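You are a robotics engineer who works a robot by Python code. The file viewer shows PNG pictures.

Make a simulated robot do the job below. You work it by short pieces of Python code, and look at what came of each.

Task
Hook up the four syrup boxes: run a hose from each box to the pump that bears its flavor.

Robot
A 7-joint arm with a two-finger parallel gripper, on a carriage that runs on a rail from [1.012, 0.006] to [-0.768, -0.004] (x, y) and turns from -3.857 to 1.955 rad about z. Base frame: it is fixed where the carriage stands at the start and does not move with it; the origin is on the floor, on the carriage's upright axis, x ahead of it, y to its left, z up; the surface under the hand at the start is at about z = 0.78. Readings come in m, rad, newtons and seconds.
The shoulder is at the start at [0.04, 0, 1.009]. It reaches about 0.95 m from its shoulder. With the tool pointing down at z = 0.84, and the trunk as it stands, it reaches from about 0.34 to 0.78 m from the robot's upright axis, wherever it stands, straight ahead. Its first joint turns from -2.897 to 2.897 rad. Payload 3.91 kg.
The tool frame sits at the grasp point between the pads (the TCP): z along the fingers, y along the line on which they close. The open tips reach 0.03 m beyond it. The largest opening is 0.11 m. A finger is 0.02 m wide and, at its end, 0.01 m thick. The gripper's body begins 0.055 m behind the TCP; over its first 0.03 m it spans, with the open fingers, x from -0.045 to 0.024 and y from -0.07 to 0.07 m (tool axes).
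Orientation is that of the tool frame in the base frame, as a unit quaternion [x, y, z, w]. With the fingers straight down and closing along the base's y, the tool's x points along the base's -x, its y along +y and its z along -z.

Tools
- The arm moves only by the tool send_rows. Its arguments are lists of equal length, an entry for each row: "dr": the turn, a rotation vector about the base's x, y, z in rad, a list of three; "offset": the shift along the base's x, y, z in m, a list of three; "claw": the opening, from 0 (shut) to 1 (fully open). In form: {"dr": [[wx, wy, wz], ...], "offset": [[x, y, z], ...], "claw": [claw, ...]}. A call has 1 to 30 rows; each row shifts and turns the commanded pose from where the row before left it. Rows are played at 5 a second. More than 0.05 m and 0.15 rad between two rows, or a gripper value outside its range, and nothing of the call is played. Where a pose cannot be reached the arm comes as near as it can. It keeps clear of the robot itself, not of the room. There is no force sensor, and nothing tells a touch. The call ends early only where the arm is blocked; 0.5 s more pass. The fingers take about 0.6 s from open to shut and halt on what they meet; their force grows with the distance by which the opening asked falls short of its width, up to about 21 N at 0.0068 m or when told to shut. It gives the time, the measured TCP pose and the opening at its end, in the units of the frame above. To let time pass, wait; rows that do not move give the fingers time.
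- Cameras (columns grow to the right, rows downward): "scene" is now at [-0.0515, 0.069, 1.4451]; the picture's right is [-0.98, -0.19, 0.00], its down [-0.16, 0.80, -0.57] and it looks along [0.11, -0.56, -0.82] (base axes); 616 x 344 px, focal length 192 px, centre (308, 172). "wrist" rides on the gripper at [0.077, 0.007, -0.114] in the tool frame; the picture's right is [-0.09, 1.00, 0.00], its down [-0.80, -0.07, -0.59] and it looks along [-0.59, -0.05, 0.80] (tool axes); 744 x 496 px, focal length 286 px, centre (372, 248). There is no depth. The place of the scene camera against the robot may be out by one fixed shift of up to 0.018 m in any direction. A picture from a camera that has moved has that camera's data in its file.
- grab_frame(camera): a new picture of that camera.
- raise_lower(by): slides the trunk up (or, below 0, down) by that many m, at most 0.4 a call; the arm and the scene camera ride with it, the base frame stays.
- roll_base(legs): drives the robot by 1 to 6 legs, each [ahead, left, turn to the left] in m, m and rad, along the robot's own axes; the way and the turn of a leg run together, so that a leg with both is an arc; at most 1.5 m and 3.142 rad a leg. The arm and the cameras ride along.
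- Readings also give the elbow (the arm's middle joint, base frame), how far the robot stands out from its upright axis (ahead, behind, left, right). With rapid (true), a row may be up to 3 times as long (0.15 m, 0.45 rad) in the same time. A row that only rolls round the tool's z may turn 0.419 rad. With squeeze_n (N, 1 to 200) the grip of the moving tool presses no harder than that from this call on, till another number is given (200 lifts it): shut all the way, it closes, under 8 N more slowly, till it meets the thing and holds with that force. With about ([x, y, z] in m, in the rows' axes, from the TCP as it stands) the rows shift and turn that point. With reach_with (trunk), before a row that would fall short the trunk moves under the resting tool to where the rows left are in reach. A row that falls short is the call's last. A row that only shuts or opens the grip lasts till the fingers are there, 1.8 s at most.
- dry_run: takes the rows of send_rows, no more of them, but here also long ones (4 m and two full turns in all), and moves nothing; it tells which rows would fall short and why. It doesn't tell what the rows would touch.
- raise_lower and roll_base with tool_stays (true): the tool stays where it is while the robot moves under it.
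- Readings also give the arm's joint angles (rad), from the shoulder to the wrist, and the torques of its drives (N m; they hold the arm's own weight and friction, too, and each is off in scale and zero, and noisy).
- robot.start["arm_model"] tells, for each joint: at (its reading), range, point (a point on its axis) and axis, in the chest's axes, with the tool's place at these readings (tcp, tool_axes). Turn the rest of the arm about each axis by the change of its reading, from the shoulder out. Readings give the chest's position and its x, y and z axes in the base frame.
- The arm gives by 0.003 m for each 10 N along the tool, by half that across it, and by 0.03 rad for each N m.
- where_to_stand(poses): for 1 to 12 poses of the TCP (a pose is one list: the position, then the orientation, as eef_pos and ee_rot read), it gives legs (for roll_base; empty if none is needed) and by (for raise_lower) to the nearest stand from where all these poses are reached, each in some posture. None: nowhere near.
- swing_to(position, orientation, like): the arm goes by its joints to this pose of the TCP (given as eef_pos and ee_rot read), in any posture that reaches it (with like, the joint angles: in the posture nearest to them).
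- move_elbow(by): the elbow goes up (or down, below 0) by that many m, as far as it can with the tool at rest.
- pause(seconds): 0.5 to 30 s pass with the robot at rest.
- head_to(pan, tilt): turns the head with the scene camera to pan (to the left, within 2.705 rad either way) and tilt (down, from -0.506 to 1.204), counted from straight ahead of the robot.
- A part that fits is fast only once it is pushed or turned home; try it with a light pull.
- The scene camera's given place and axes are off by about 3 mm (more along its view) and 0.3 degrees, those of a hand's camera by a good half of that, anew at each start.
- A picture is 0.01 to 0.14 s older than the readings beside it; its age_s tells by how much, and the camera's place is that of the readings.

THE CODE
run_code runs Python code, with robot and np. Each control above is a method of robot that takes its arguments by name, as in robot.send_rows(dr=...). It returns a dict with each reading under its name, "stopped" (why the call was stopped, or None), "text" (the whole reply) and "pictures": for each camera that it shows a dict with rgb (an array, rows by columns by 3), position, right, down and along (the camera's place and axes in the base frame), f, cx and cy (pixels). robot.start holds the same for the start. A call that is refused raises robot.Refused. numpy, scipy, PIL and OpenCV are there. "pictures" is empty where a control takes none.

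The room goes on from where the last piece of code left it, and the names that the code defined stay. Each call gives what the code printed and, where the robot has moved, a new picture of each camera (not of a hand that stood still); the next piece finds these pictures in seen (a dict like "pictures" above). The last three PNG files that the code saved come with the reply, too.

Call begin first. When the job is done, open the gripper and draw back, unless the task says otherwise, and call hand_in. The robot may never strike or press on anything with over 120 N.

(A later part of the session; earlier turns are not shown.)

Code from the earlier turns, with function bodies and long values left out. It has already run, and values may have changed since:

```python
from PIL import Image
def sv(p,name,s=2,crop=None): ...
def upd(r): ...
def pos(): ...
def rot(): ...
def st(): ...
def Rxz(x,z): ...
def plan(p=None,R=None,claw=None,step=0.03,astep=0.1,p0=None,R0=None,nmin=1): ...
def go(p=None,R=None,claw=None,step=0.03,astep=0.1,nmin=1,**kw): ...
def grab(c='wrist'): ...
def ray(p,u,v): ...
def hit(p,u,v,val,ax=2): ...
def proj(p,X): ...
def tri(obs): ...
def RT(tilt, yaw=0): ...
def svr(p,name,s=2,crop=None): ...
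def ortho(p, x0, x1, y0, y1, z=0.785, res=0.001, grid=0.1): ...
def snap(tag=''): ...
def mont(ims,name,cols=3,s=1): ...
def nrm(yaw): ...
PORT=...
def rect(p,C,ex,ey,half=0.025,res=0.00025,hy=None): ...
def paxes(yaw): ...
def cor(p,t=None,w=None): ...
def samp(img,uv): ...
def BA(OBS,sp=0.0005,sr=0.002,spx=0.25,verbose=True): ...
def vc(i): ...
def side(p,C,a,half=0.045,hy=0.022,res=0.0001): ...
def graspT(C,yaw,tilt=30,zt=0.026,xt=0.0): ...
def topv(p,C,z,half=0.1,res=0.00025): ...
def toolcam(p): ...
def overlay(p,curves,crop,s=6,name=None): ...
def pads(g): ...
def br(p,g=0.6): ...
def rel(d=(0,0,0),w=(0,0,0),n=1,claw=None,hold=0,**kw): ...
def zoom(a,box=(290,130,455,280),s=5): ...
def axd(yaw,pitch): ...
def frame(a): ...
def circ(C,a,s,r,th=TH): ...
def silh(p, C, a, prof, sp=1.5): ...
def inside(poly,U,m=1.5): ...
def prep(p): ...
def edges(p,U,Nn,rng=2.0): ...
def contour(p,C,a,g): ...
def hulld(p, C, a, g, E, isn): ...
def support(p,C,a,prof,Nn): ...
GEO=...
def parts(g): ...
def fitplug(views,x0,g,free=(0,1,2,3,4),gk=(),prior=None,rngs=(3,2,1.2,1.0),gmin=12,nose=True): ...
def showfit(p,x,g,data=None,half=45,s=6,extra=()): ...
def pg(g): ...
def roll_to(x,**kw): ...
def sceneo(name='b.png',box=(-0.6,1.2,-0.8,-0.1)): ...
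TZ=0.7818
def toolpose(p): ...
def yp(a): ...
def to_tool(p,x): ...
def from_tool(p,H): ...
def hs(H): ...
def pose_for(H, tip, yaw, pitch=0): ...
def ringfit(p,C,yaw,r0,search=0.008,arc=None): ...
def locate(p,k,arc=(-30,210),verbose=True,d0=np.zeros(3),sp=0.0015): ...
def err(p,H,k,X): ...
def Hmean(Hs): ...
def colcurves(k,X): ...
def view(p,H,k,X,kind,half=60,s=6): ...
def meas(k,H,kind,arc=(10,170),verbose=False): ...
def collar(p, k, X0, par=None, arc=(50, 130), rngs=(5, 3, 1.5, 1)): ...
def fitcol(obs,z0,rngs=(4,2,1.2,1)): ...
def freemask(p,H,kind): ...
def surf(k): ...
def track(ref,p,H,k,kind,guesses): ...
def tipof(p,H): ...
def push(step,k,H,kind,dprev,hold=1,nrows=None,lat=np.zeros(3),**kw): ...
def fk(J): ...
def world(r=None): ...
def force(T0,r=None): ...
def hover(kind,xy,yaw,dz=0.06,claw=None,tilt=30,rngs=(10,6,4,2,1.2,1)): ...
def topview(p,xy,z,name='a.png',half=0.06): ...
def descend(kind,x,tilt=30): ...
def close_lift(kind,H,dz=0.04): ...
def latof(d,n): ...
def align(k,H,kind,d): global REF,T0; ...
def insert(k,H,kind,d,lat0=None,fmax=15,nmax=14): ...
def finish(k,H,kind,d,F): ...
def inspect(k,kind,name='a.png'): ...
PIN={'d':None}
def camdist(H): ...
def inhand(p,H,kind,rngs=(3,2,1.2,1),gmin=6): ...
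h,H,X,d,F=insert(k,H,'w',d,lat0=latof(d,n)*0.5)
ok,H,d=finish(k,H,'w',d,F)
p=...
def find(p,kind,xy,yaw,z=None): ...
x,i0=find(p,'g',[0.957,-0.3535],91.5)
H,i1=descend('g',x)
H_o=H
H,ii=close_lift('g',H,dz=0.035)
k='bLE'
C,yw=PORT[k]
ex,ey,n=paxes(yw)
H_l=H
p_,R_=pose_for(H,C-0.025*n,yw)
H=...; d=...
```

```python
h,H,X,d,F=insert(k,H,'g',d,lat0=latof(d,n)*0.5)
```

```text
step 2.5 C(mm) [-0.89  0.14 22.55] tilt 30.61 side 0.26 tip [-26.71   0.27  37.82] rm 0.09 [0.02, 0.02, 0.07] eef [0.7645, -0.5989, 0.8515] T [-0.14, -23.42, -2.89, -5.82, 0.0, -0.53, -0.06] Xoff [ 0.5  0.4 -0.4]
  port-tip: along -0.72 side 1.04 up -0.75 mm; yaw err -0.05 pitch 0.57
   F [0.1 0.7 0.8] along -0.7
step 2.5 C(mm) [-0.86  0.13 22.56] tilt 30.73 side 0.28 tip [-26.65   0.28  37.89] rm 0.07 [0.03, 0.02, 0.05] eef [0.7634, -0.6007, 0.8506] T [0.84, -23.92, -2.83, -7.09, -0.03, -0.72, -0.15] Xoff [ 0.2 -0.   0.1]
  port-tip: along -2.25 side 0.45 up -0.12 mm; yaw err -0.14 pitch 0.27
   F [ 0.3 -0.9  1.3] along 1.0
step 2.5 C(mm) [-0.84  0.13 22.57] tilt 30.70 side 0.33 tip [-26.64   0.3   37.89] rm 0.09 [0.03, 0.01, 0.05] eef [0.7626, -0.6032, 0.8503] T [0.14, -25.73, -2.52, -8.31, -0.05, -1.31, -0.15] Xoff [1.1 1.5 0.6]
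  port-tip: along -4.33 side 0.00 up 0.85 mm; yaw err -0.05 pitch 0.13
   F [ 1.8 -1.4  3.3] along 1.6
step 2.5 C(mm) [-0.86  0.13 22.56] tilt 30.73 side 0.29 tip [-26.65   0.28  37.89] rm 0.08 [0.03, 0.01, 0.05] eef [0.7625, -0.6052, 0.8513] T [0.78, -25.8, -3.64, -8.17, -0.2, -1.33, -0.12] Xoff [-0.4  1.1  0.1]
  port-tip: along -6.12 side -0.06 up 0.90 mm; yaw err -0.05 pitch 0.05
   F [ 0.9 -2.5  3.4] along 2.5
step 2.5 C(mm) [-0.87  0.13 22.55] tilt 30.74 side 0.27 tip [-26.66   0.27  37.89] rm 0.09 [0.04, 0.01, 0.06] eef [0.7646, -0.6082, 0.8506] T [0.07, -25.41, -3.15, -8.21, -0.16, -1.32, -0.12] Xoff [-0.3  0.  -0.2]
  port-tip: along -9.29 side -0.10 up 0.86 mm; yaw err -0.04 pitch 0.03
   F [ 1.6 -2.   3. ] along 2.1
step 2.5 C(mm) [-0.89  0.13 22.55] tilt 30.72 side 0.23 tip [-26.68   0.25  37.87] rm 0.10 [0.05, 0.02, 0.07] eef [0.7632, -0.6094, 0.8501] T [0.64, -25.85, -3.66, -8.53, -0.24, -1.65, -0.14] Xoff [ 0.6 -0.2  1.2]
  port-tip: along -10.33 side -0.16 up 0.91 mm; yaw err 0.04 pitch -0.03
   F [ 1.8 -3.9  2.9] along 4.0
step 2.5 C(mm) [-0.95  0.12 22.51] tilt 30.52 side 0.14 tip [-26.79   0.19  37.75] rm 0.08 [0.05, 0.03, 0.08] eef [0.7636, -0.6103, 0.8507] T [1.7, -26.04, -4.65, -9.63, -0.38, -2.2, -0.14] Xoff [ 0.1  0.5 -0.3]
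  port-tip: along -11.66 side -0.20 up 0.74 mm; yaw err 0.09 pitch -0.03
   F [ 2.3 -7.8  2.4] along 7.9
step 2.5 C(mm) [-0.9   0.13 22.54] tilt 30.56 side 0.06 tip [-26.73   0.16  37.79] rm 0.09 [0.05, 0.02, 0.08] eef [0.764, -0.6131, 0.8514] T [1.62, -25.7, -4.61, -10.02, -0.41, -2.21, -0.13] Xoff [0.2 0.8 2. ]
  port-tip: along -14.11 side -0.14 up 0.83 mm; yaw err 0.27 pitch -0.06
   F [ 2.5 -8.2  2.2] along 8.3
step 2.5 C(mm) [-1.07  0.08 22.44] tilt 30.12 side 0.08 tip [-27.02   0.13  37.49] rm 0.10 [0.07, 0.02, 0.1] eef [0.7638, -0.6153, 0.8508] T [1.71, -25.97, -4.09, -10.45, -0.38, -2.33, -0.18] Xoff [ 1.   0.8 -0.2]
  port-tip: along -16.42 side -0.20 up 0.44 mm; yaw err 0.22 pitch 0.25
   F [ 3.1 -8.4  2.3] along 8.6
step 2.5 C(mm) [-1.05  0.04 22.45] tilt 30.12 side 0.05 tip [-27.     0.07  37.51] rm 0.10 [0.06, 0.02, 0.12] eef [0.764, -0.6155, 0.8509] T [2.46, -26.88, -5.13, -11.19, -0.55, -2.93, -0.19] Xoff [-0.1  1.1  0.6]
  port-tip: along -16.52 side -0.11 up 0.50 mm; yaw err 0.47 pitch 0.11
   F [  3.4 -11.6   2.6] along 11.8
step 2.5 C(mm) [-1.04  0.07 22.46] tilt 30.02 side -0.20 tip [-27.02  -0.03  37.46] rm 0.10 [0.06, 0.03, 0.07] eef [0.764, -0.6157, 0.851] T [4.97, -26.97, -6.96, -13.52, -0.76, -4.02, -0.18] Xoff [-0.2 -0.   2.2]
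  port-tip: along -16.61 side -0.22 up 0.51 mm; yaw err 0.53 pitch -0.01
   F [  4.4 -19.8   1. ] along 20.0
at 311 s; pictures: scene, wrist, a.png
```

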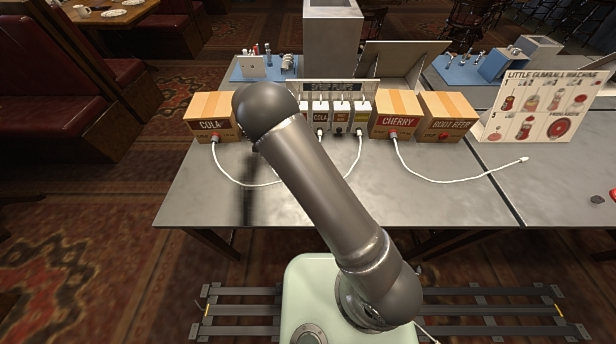

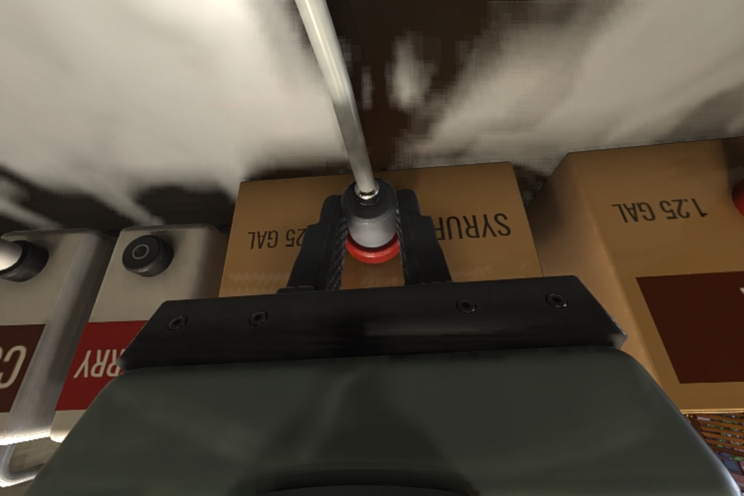

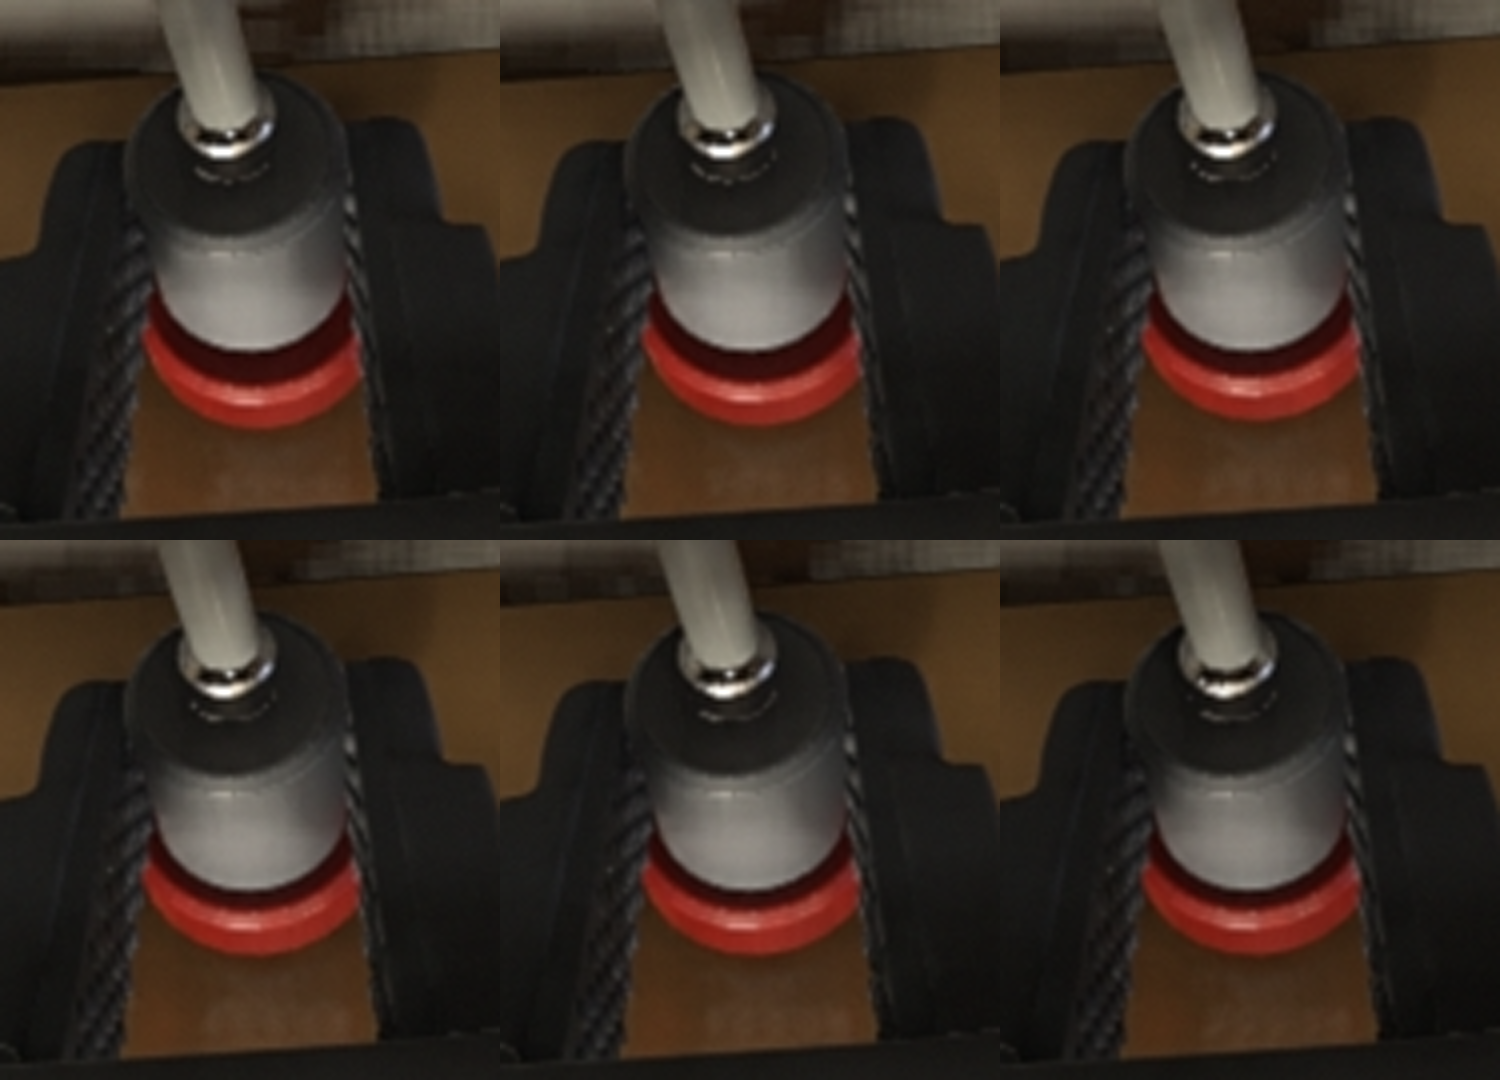

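```python
ok,H,d=finish(k,H,'g',d,F); PIN['d']=None
if ok:
    go([0.71,-0.58,0.95],RT(5,30),claw=0.8); inspect(k,'g','c.png'); st()
    go([0.6,-0.48,1.08],RT(5,0)); ov=snap(); go([0.0,-0.42,1.1],RT(0,0)); upd(robot.move_elbow(by=0.1)); ov2=snap(); st(); sceneo()
    Image.fromarray(ortho(cor(ov2),-0.6,0.7,-0.8,-0.15,0.787)).save('a.png')
```

```text
step -8.3 C(mm) [-0.95  0.08 22.51] tilt 30.03 side -0.18 tip [-26.92  -0.02  37.52] rm 0.09 [0.06, 0.02, 0.13] eef [0.7638, -0.6154, 0.8506] T [-0.17, -26.13, -3.15, -7.02, -0.21, -0.81, -0.09] Xoff [ 0.2  1.3 -0.4]
  port-tip: along -16.44 side -0.23 up 0.48 mm; yaw err 0.36 pitch 0.72
   F [-0.1  1.4  4.7]
step -1.5 C(mm) [-0.96  0.08 22.5 ] tilt 30.02 side -0.18 tip [-26.94  -0.02  37.51] rm 0.09 [0.06, 0.02, 0.11] eef [0.7637, -0.6153, 0.8505] T [-0.16, -25.25, -2.68, -6.39, -0.11, -0.49, -0.12] Xoff [0.  1.2 0.8]
  port-tip: along -16.45 side -0.19 up 0.44 mm; yaw err 0.37 pitch 0.84
   F [-0.5  2.4  3.7]
step -1.5 C(mm) [-0.99  0.08 22.49] tilt 30.03 side -0.19 tip [-26.96  -0.02  37.5 ] rm 0.10 [0.06, 0.02, 0.11] eef [0.7637, -0.6152, 0.8504] T [-0.95, -24.94, -2.33, -5.55, 0.05, -0.04, -0.06] Xoff [0.  0.4 2. ]
  port-tip: along -16.41 side -0.17 up 0.40 mm; yaw err 0.39 pitch 1.01
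   F [-1.1  5.3  4.1]
held True moved 0.20 mm
step 6.0 C(mm) [-0.97  0.05 22.5 ] tilt 29.97 side -0.06 tip [-26.95   0.02  37.49] rm 0.09 [0.07, 0.02, 0.1] eef [0.764, -0.6153, 0.8507] T [0.27, -27.05, -3.66, -9.65, -0.29, -2.15, -0.15] Xoff [ 0.8  0.5 -0.1]
  port-tip: along -16.42 side -0.15 up 0.46 mm; yaw err 0.39 pitch 0.60
   F [ 3.  -5.   4.2]
step -1.7 C(mm) [-0.97  0.04 22.49] tilt 29.96 side -0.07 tip [-26.96   0.01  37.48] rm 0.09 [0.06, 0.02, 0.1] eef [0.7639, -0.6153, 0.8507] T [0.37, -25.98, -3.04, -9.44, -0.22, -1.78, -0.17] Xoff [ 0.8  0.6 -0.1]
  port-tip: along -16.43 side -0.16 up 0.44 mm; yaw err 0.40 pitch 0.65
   F [ 2.7 -4.1  3.2]
seated offset [-0.4728 -0.7225  0.0611 -0.5068  1.5415] 0.06219803593729294
t 318.5 pos [0.7109, -0.5789, 0.952] q [0.498, 0.866, -0.023, 0.038] gap 0.088 stop None
 J [-0.447, 0.651, 0.068, 1.405, -0.049, 0.998, 0.002] T [-0.09, -22.33, 0.28, -7.12, 0.03, -0.04, -0.07] base [0.4169, 0.0023, -1.57] chest [0.4181, 0.0017, 1.0111] elbow [0.5352, -0.2714, 1.2925]
t 325.9 pos [0.0024, -0.4196, 1.0992] q [0.708, 0.706, 0.001, -0.002] gap 0.088 stop None
 J [0.712, 0.471, -0.18, 1.286, 0.079, 1.395, -0.878] T [-0.02, -19.99, -1.05, -7.15, 0.19, -0.01, -0.16] base [0.4169, 0.0023, -1.57] chest [0.4181, 0.0015, 1.0113] elbow [0.2797, -0.1894, 1.3333]
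at 326 s; pictures: scene, wrist, c.png, b.png, a.png
```

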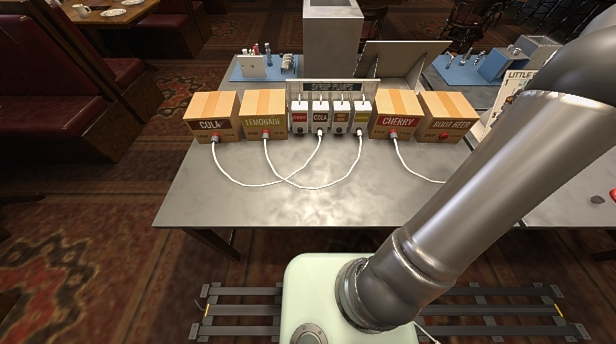

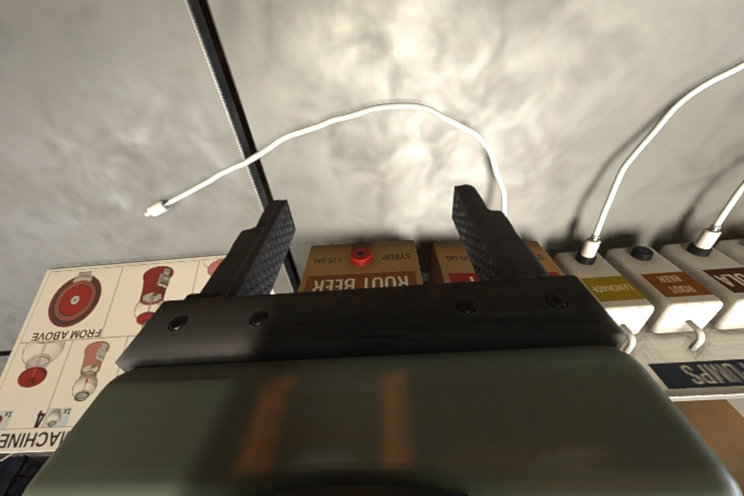

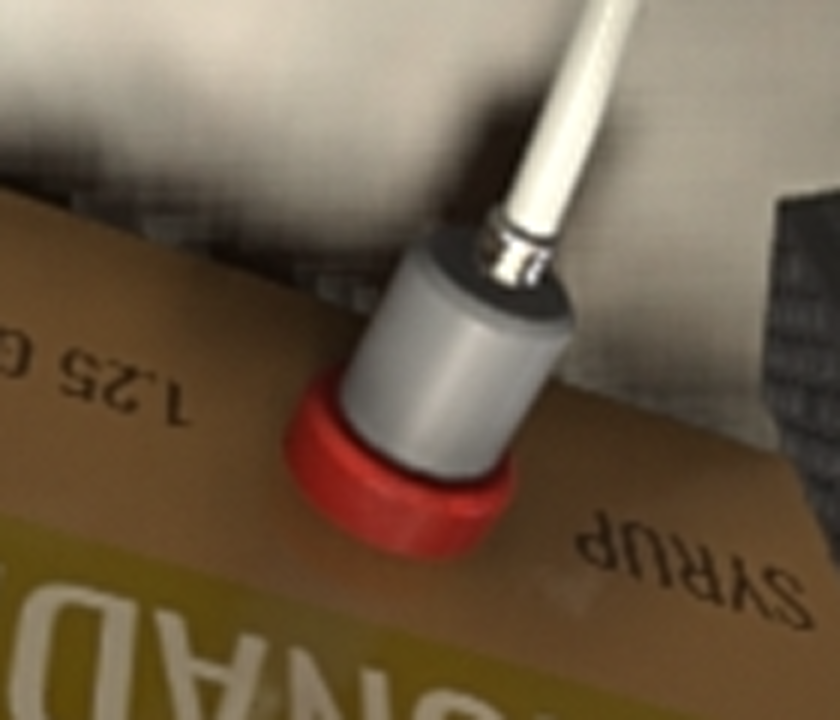

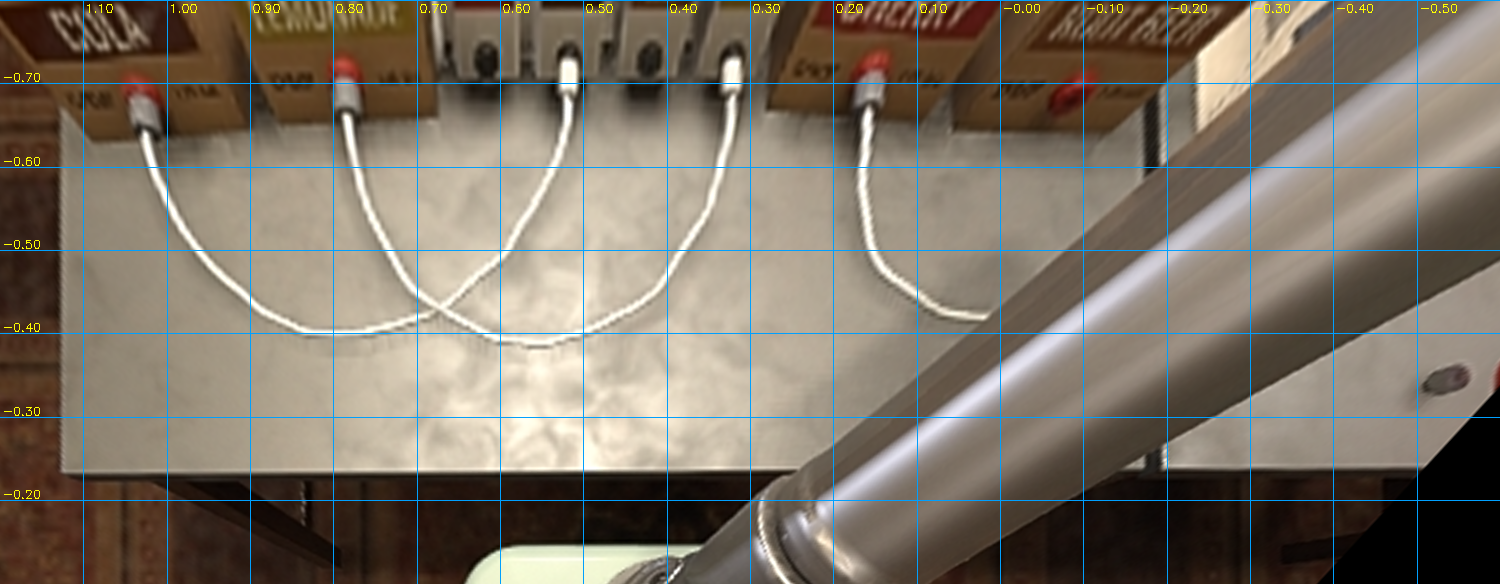

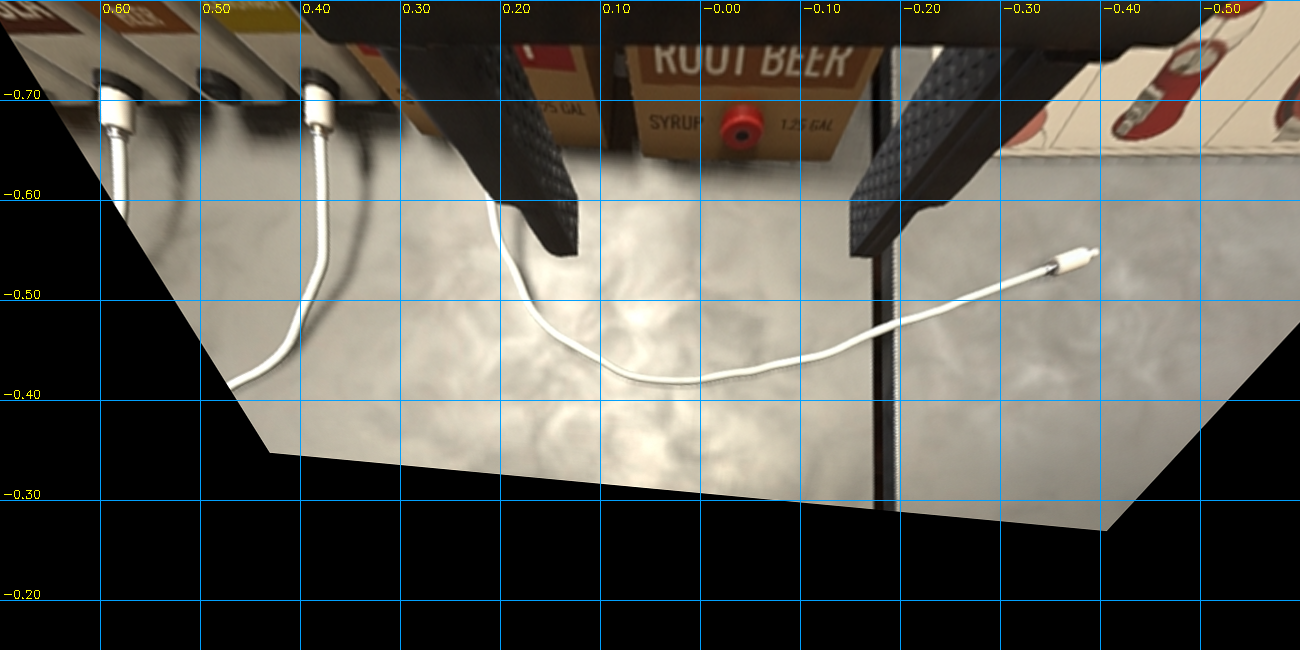

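```python
roll_to(0.325); st()
def leadT(C,yaw,tilt=33,zt=0.0255):
    R_=RT(-tilt,yaw+180); return np.array(C)-R_.apply([0,0,zt]),R_
go([-0.1,-0.42,1.05],RT(0,55),claw=0.036/0.11); go([-0.2,-0.45,1.0],RT(-20,110)); st()
p_,R_=leadT([-0.373,-0.541,0.7915],-70)
dr,off,cl=plan(p_,R_); print(robot.dry_run(dr=dr,offset=off,claw=cl)['text'])
dr,off,cl=plan(p_+[0,0,0.05],R_); print(robot.dry_run(dr=dr,offset=off,claw=cl)['text'])
```

```text
t 327.2 pos [-0.088, -0.4192, 1.099] q [0.708, 0.706, 0.002, -0.001] gap 0.088 stop None
 J [0.712, 0.471, -0.182, 1.286, 0.08, 1.395, -0.88] T [0.11, -20.15, -0.64, -7.17, 0.08, -0.02, -0.11] base [0.3242, 0.0037, -1.563] chest [0.327, 0.0019, 1.0105] elbow [0.1887, -0.1909, 1.3312]
t 332.5 pos [-0.1996, -0.4487, 0.9995] q [-0.173, 0.969, -0.033, -0.171] gap 0.0356 stop None
 J [0.967, 0.635, 0.141, 1.332, -0.262, 0.864, -2.649] T [0.25, -23.45, 1.23, -7.07, 0.05, -0.48, -0.12] base [0.3238, 0.0037, -1.563] chest [0.3269, 0.002, 1.0105] elbow [0.1226, -0.1887, 1.2947]
every row is in reach
every row is in reach
at 332 s; pictures: scene, wrist
```

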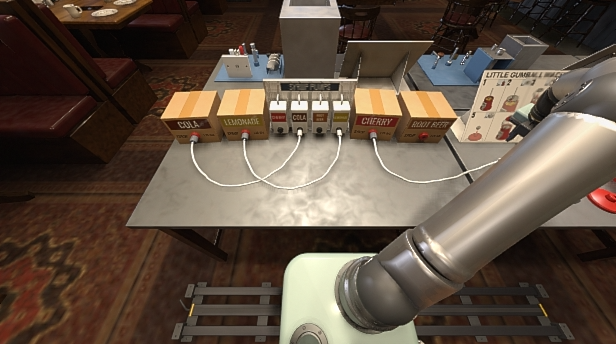

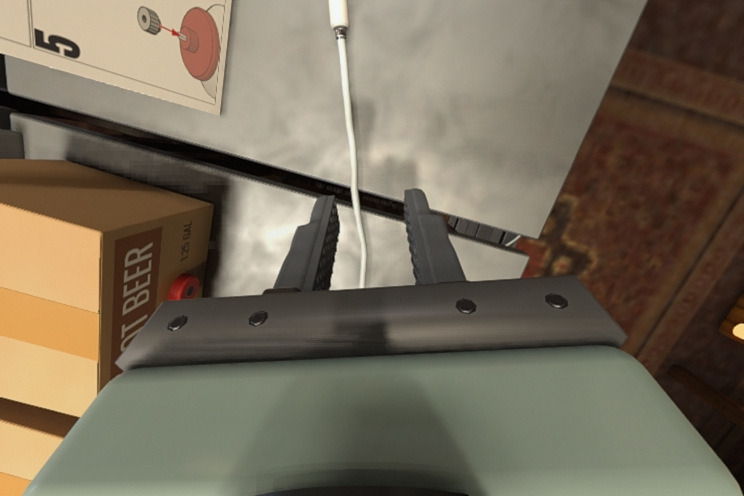

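```python
go(p_+[0,0,0.05],R_,step=0.02); st(); p=snap(); topview(p,[-0.373,-0.541],0.7915)
x,i0=find(p,'w',[-0.373,-0.541],-70); Image.fromarray(i0).save('c.png')
```

```text
t 335.5 pos [-0.3608, -0.5356, 0.862] q [-0.164, 0.944, -0.049, -0.28] gap 0.0356 stop None
 J [0.922, 1.377, 0.101, 0.337, -0.337, 0.894, -2.702] T [-0.19, -30.42, -0.07, -7.63, -0.18, -0.65, -0.07] base [0.3238, 0.0037, -1.563] chest [0.3267, 0.0018, 1.0105] elbow [0.0288, -0.2716, 1.0487]
found [ -0.3743  -0.5413   0.7908 -72.8168   0.    ] [ -0.3751  -0.5416   0.785  -72.3964   1.6348] rm 0.05
at 336 s; pictures: scene, wrist, a.png, c.png
```

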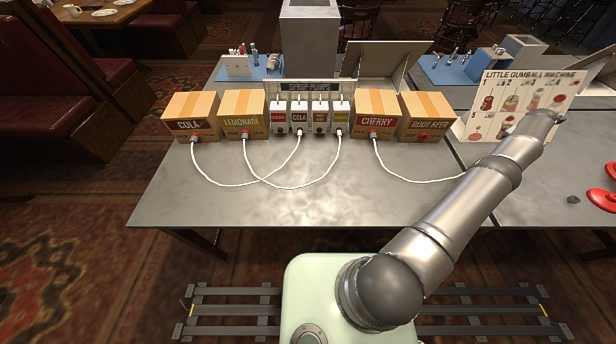

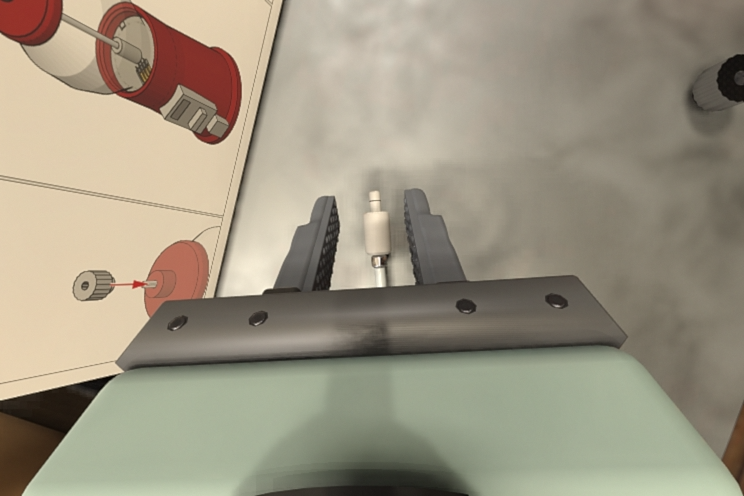

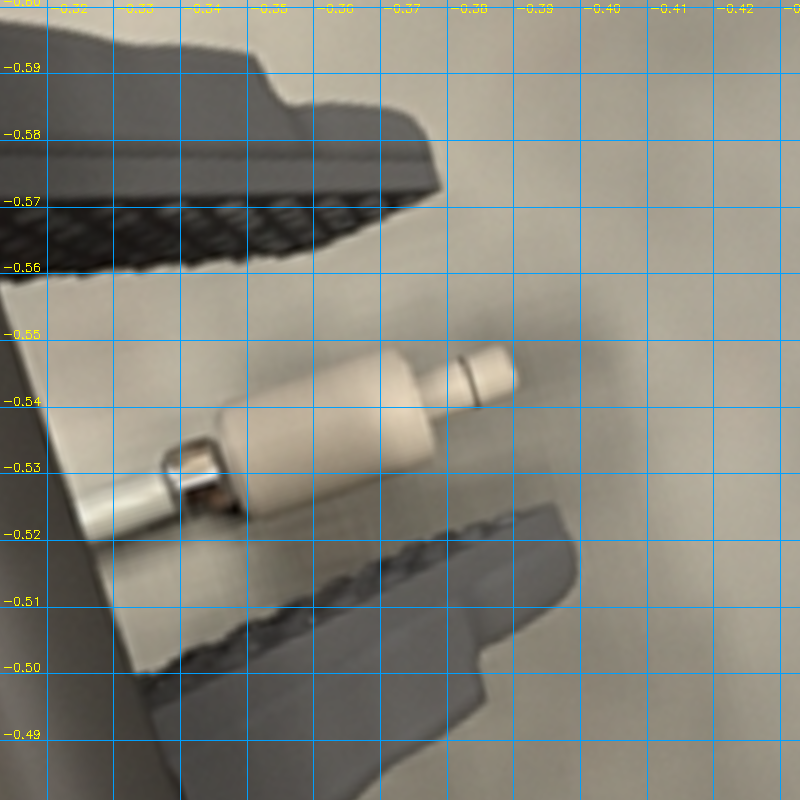

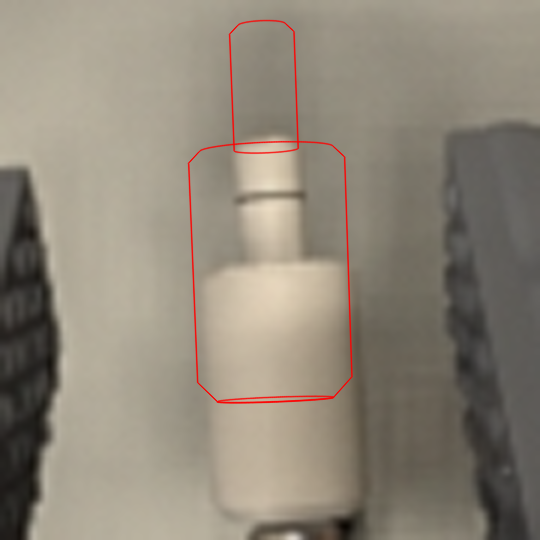

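```python
x,i0=find(p,'w',[-0.362,-0.536],-72)
p_,R_=leadT(x[:3],x[3],zt=0.027); go(p_,R_,step=0.012); h=snap(); st()
c=cor(h); x2,_,sd,rm,data=fitplug([c],x,GEO['w'],free=(0,1,2,3),rngs=(6,4,2,1.2,1),gmin=6); print(x2,rm,to_tool(h,x2))
mont([i0,showfit(c,x2,GEO['w'],data)],'a.png',2)
```

```text
found [ -0.3615  -0.5355   0.7908 -70.2851   0.    ] [ -0.3622  -0.5359   0.7852 -70.2148   3.0592] rm 0.06
t 336.9 pos [-0.3472, -0.5313, 0.8148] q [-0.164, 0.944, -0.049, -0.28] gap 0.0356 stop None
 J [0.918, 1.318, 0.065, 0.592, -0.361, 0.705, -2.616] T [0.12, -30.63, 0.35, -7.83, -0.1, -0.47, -0.09] base [0.3238, 0.0037, -1.563] chest [0.3269, 0.0019, 1.0105] elbow [0.0274, -0.2704, 1.0683]
[ -0.3608  -0.5349   0.7898 -70.9228   0.    ] 0.10567413379042304 (array([-0.0015,  0.0017,  0.0278]), array([0.8384, 0.0132, 0.5449]))
at 337 s; pictures: scene, wrist, a.png
```

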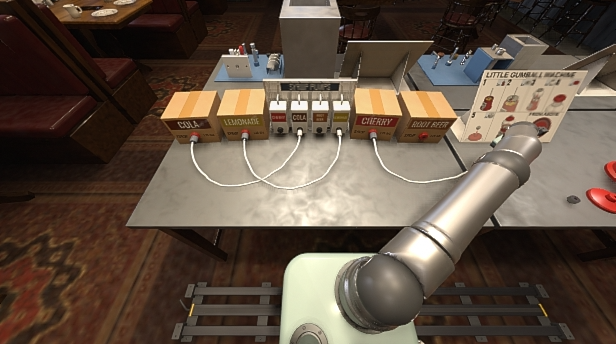

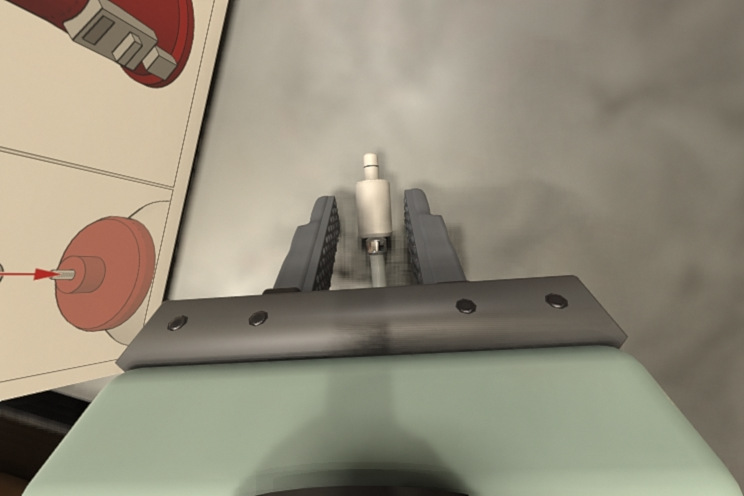

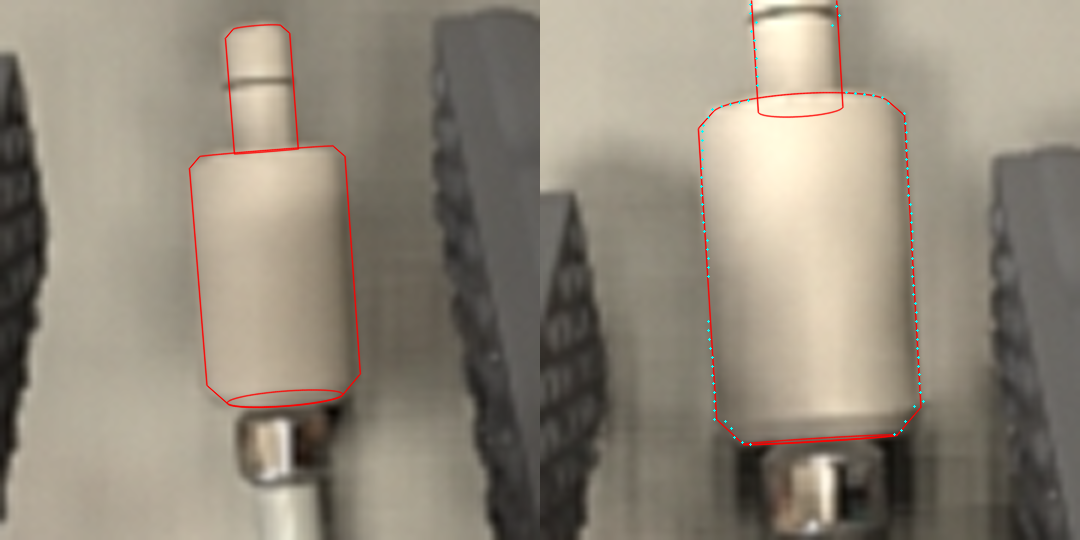

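```python
Hh=to_tool(h,x2); dd=toolpose(h)[1].apply(Hh[0]-[0,0,0.0258]); print(dd); rel(dd,hold=1)
rel(claw=0,hold=3); st(); h1=snap()
rel([0.01,0.004,0.04],n=4); h2=snap()
def wp(C,yaw,**kw):
    p_,R_=leadT(C,yaw); r=go(p_,R_,step=0.02,astep=0.08,**kw); print(np.round(C,2),yaw,'J',r['joint angles'],'gap',r['finger_gap'],'elbow',r['elbow']); return r
wp([-0.29,-0.45,0.95],-105); wp([-0.15,-0.34,1.09],-140); h3=snap()
mont([zoom(a,(300,130,450,290),4) for a in (h1,h2,h3)],'a.png',3)
```

```text
[-0.0004  0.0017 -0.0025]
t 338.7 pos [-0.3486, -0.53, 0.8118] q [-0.164, 0.946, -0.05, -0.276] gap 0.0177 stop None
 J [0.923, 1.33, 0.075, 0.569, -0.356, 0.719, -2.63] T [0.1, -29.12, 0.56, -6.74, 0.02, -0.29, -0.13] base [0.3238, 0.0037, -1.563] chest [0.3269, 0.002, 1.0105] elbow [0.0285, -0.2684, 1.0642]
[-0.29 -0.45  0.95] -105 J [0.724, 0.873, -0.232, 1.056, -0.382, 0.927, -1.965] gap 0.0173 elbow [0.1152, -0.2697, 1.2277]
[-0.15 -0.34  1.09] -140 J [0.52, 0.494, -0.408, 1.34, -0.389, 1.361, -1.496] gap 0.0173 elbow [0.2116, -0.2152, 1.3286]
at 345 s; pictures: scene, wrist, a.png
```

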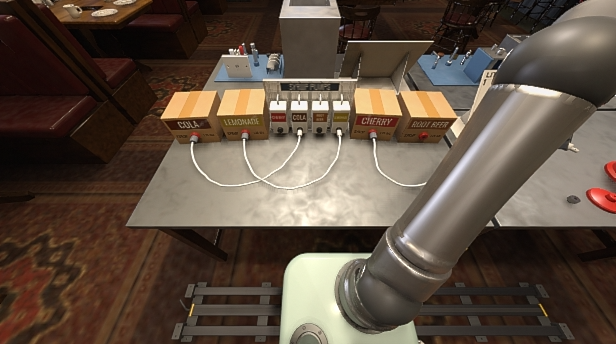

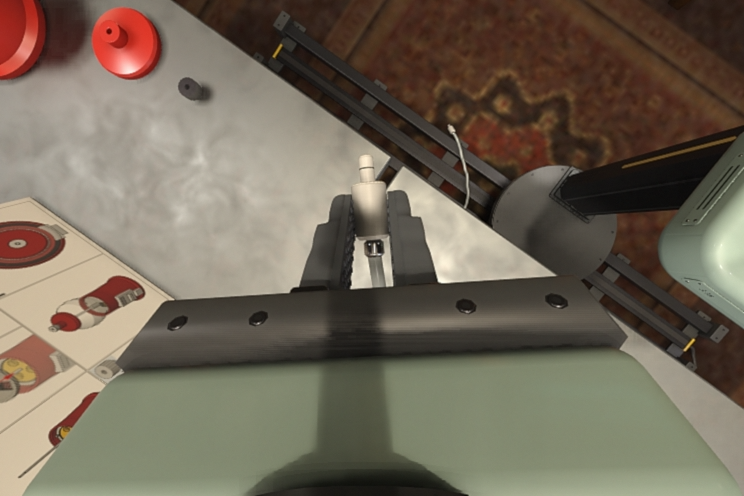

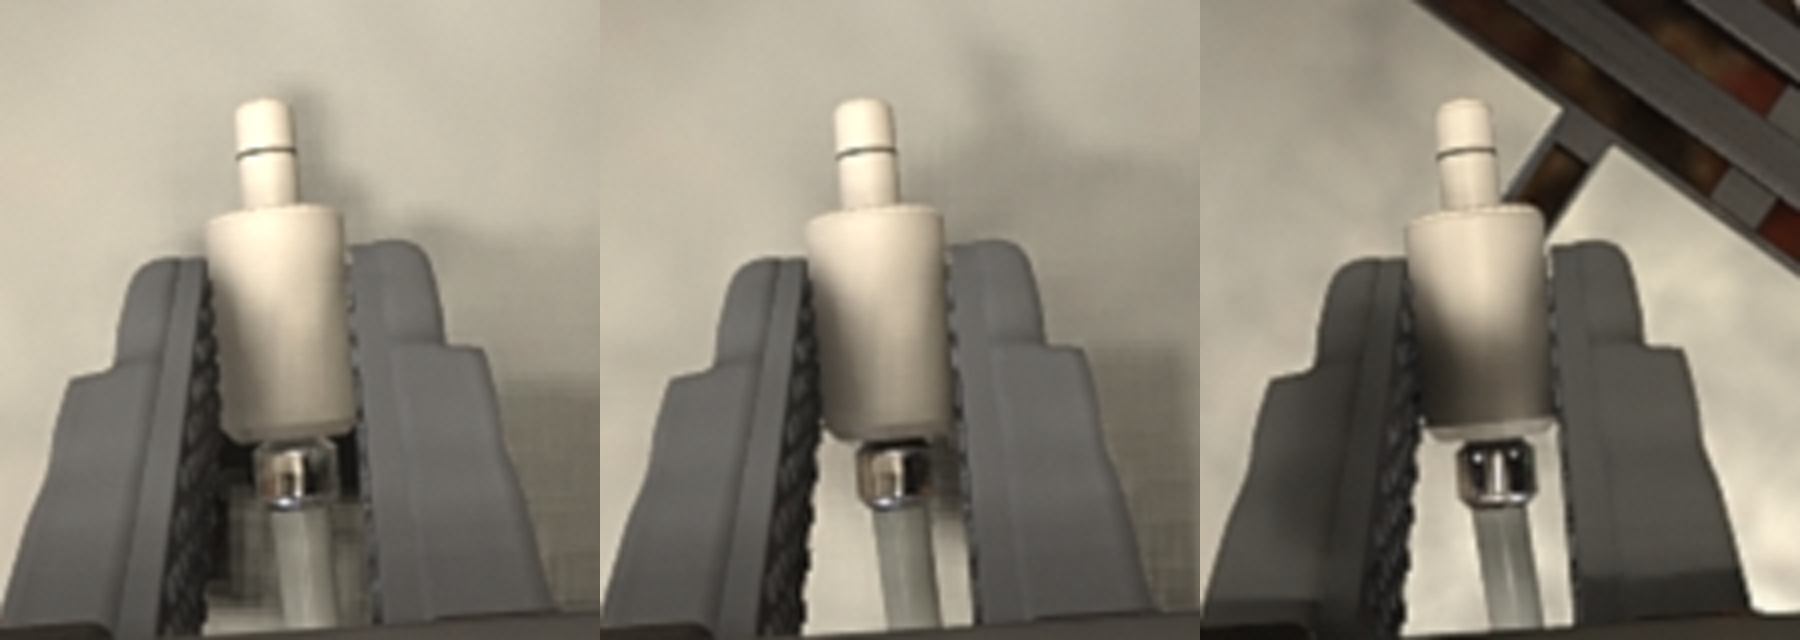

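```python
def plugx(): return pos()+rot().apply([0,0,0.0255])
wp([-0.13,-0.28,1.15],-160)
roll_to(0.52); print(plugx())
wp([0.07,-0.27,1.18],-185); s_a=grab('scene')
roll_to(0.74); print(plugx())
wp([0.29,-0.28,1.17],-215); s_b=grab('scene'); h4=snap()
mont([s_a['rgb'],s_b['rgb']],'a.png',1,2)
```

```text
[-0.13 -0.28  1.15] -160 J [0.538, 0.443, -0.49, 1.264, -0.356, 1.613, -1.332] gap 0.0173 elbow [0.2143, -0.1949, 1.337]
[ 0.0671 -0.2796  1.1506]
[ 0.07 -0.27  1.18] -185 J [0.635, 0.588, -0.553, 0.97, -0.213, 1.943, -1.114] gap 0.0173 elbow [0.3685, -0.2162, 1.3101]
[ 0.2813 -0.2692  1.1801]
[ 0.29 -0.28  1.17] -215 J [0.543, 0.695, -0.871, 0.913, 0.002, 2.011, -1.119] gap 0.0175 elbow [0.5784, -0.2452, 1.2852]
at 353 s; pictures: scene, wrist, a.png
```

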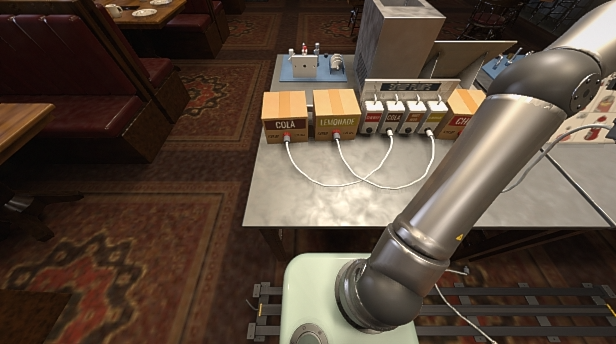

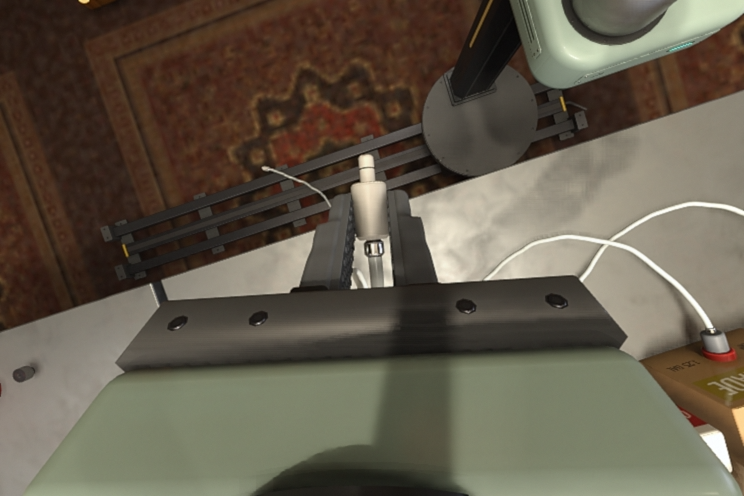

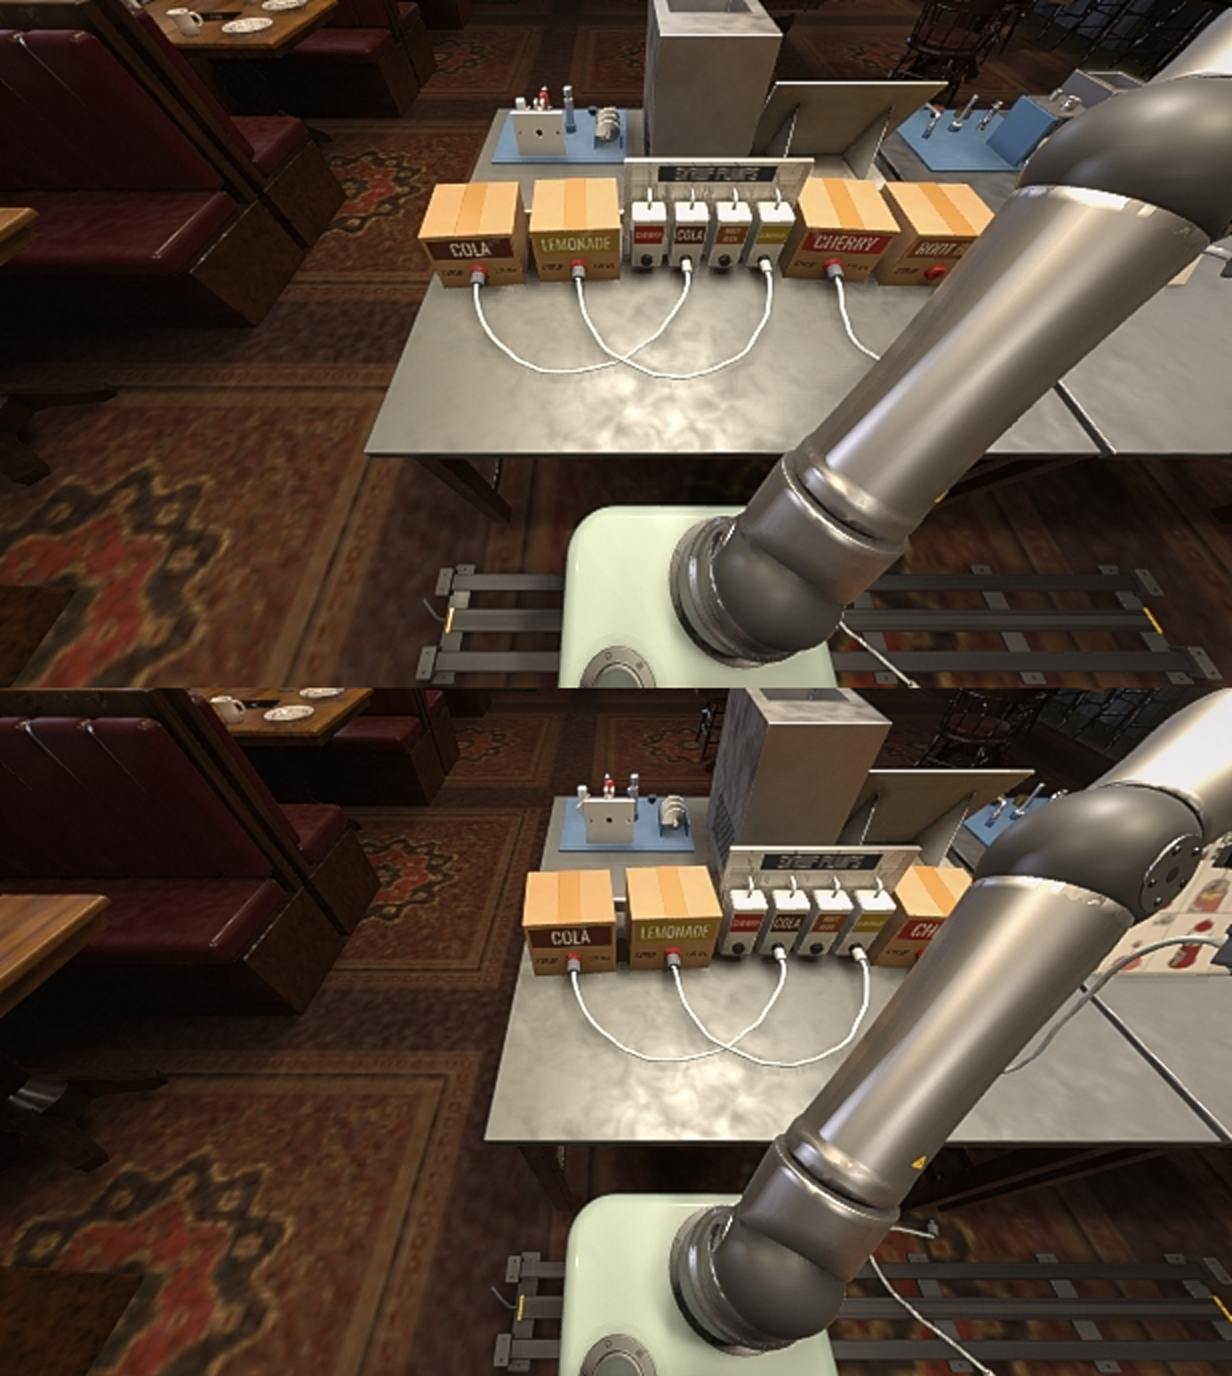

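```python
wp([0.31,-0.30,1.08],-240)
roll_to(0.93); print(plugx())
wp([0.58,-0.32,0.93],-262)
roll_to(1.0); print(plugx())
wp([0.70,-0.325,0.83],-274); wp([0.71,-0.325,0.7925],-274); sceneo(); h5=snap()
```

```text
[ 0.31 -0.3   1.08] -240 J [0.56, 0.684, -0.819, 0.916, -0.023, 2.007, -1.075] gap 0.0175 elbow [0.5801, -0.2413, 1.2865]
[ 0.4802 -0.2704  1.1747]
[ 0.58 -0.32  0.93] -262 J [0.415, 0.803, -0.915, 1.578, 0.653, 1.688, -0.059] gap 0.0175 elbow [0.7863, -0.2879, 1.2567]
[ 0.6507 -0.319   0.9312]
[ 0.7  -0.32  0.83] -274 J [0.367, 0.874, -0.862, 1.826, 0.859, 1.45, -0.007] gap 0.0175 elbow [0.8676, -0.3117, 1.2359]
[ 0.71 -0.32  0.79] -274 J [0.374, 0.92, -0.819, 1.857, 0.906, 1.375, -0.04] gap 0.0175 elbow [0.8603, -0.3248, 1.2214]
at 363 s; pictures: scene, wrist, b.png
```

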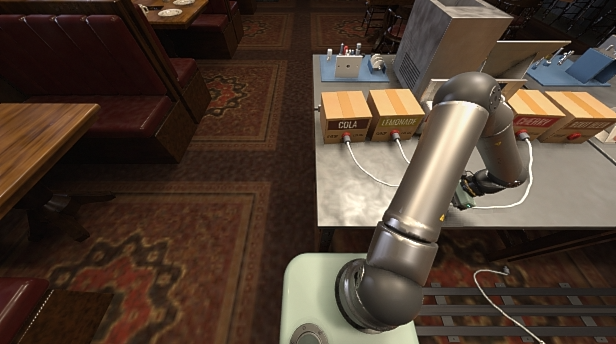

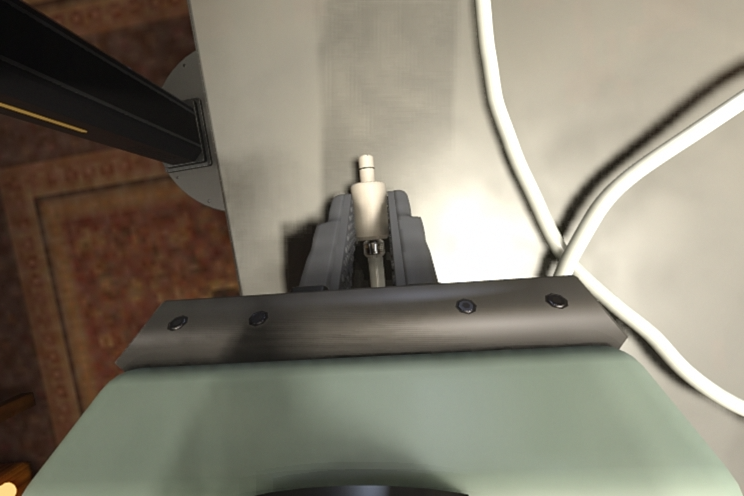

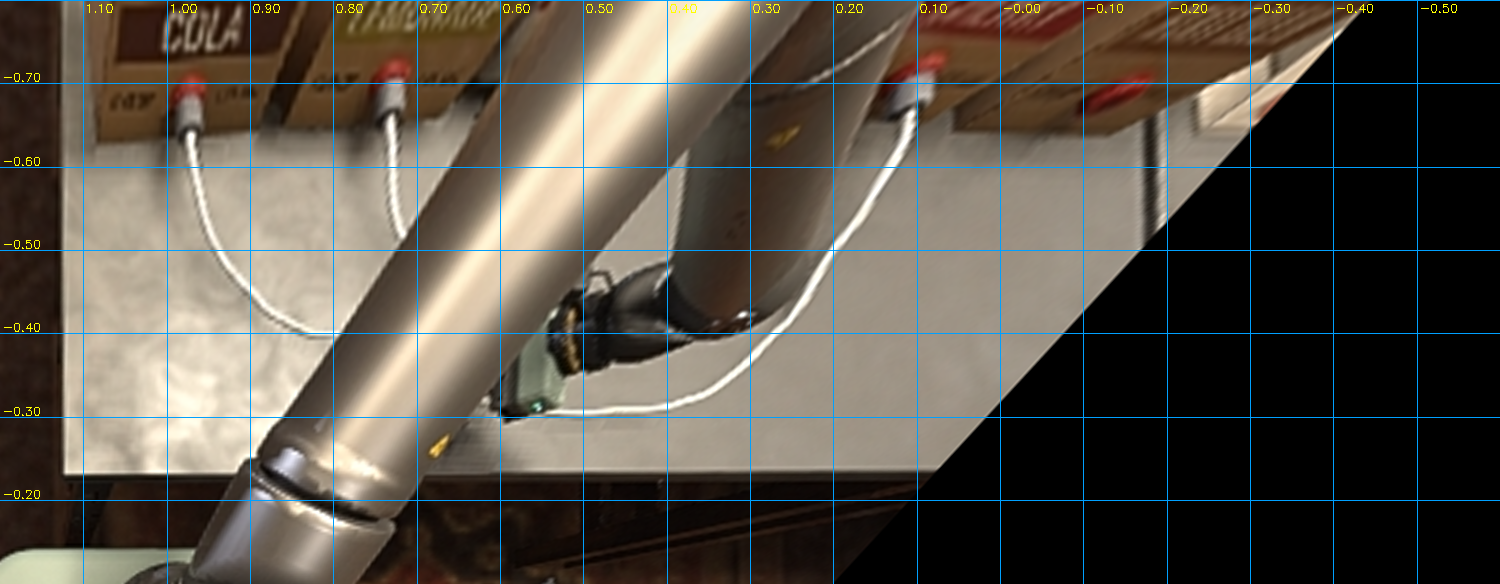

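```python
_go0=go
def go(p=None,R=None,**kw):
    r=_go0(p,R,**kw)
    e=0 if p is None else np.linalg.norm(pos()-p); a=0 if R is None else (R*rot().inv()).magnitude()
    if e>0.006 or a>0.03: print('SHORT by %.3f m %.2f rad'%(e,a),r['text'][:300]); raise RuntimeError('fell short')
    return r
wp([0.72,-0.345,0.797],-274); wp([0.72,-0.345,0.792],-274)
rel(claw=0.024/0.11,hold=2); h6=snap(); rel(claw=0.036/0.11,hold=1); rel([0,0,0.05],n=4); h7=snap()
go([0.66,-0.40,0.98],RT(0,-94)); upd(robot.move_elbow(by=0.1)); st(); h8=snap()
Image.fromarray(ortho(cor(h8),0.2,1.15,-0.7,-0.15,0.787,0.0008)).save('a.png')
mont([zoom(a,(280,100,470,290),4) for a in (h6,h7)],'c.png',2)
```

```text
[ 0.72 -0.34  0.8 ] -274 J [0.339, 0.909, -0.806, 1.85, 0.916, 1.375, 0.005] gap 0.0175 elbow [0.8734, -0.3248, 1.2199]
[ 0.72 -0.34  0.79] -274 J [0.339, 0.927, -0.812, 1.838, 0.927, 1.393, 0.002] gap 0.0175 elbow [0.8712, -0.3271, 1.2162]
t 371.7 pos [0.6595, -0.4014, 0.9829] q [0.999, -0.034, -0.001, 0.003] gap 0.0351 stop None
 J [0.333, 0.431, -0.543, 1.754, 0.258, 1.023, 0.675] T [-0.32, -16.69, -2.28, -6.14, 0.22, -0.09, -0.13] base [1.0022, 0.0056, -1.569] chest [1.0013, 0.0066, 1.0106] elbow [0.9216, -0.204, 1.341]
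at 372 s; pictures: scene, wrist, a.png, c.png
```

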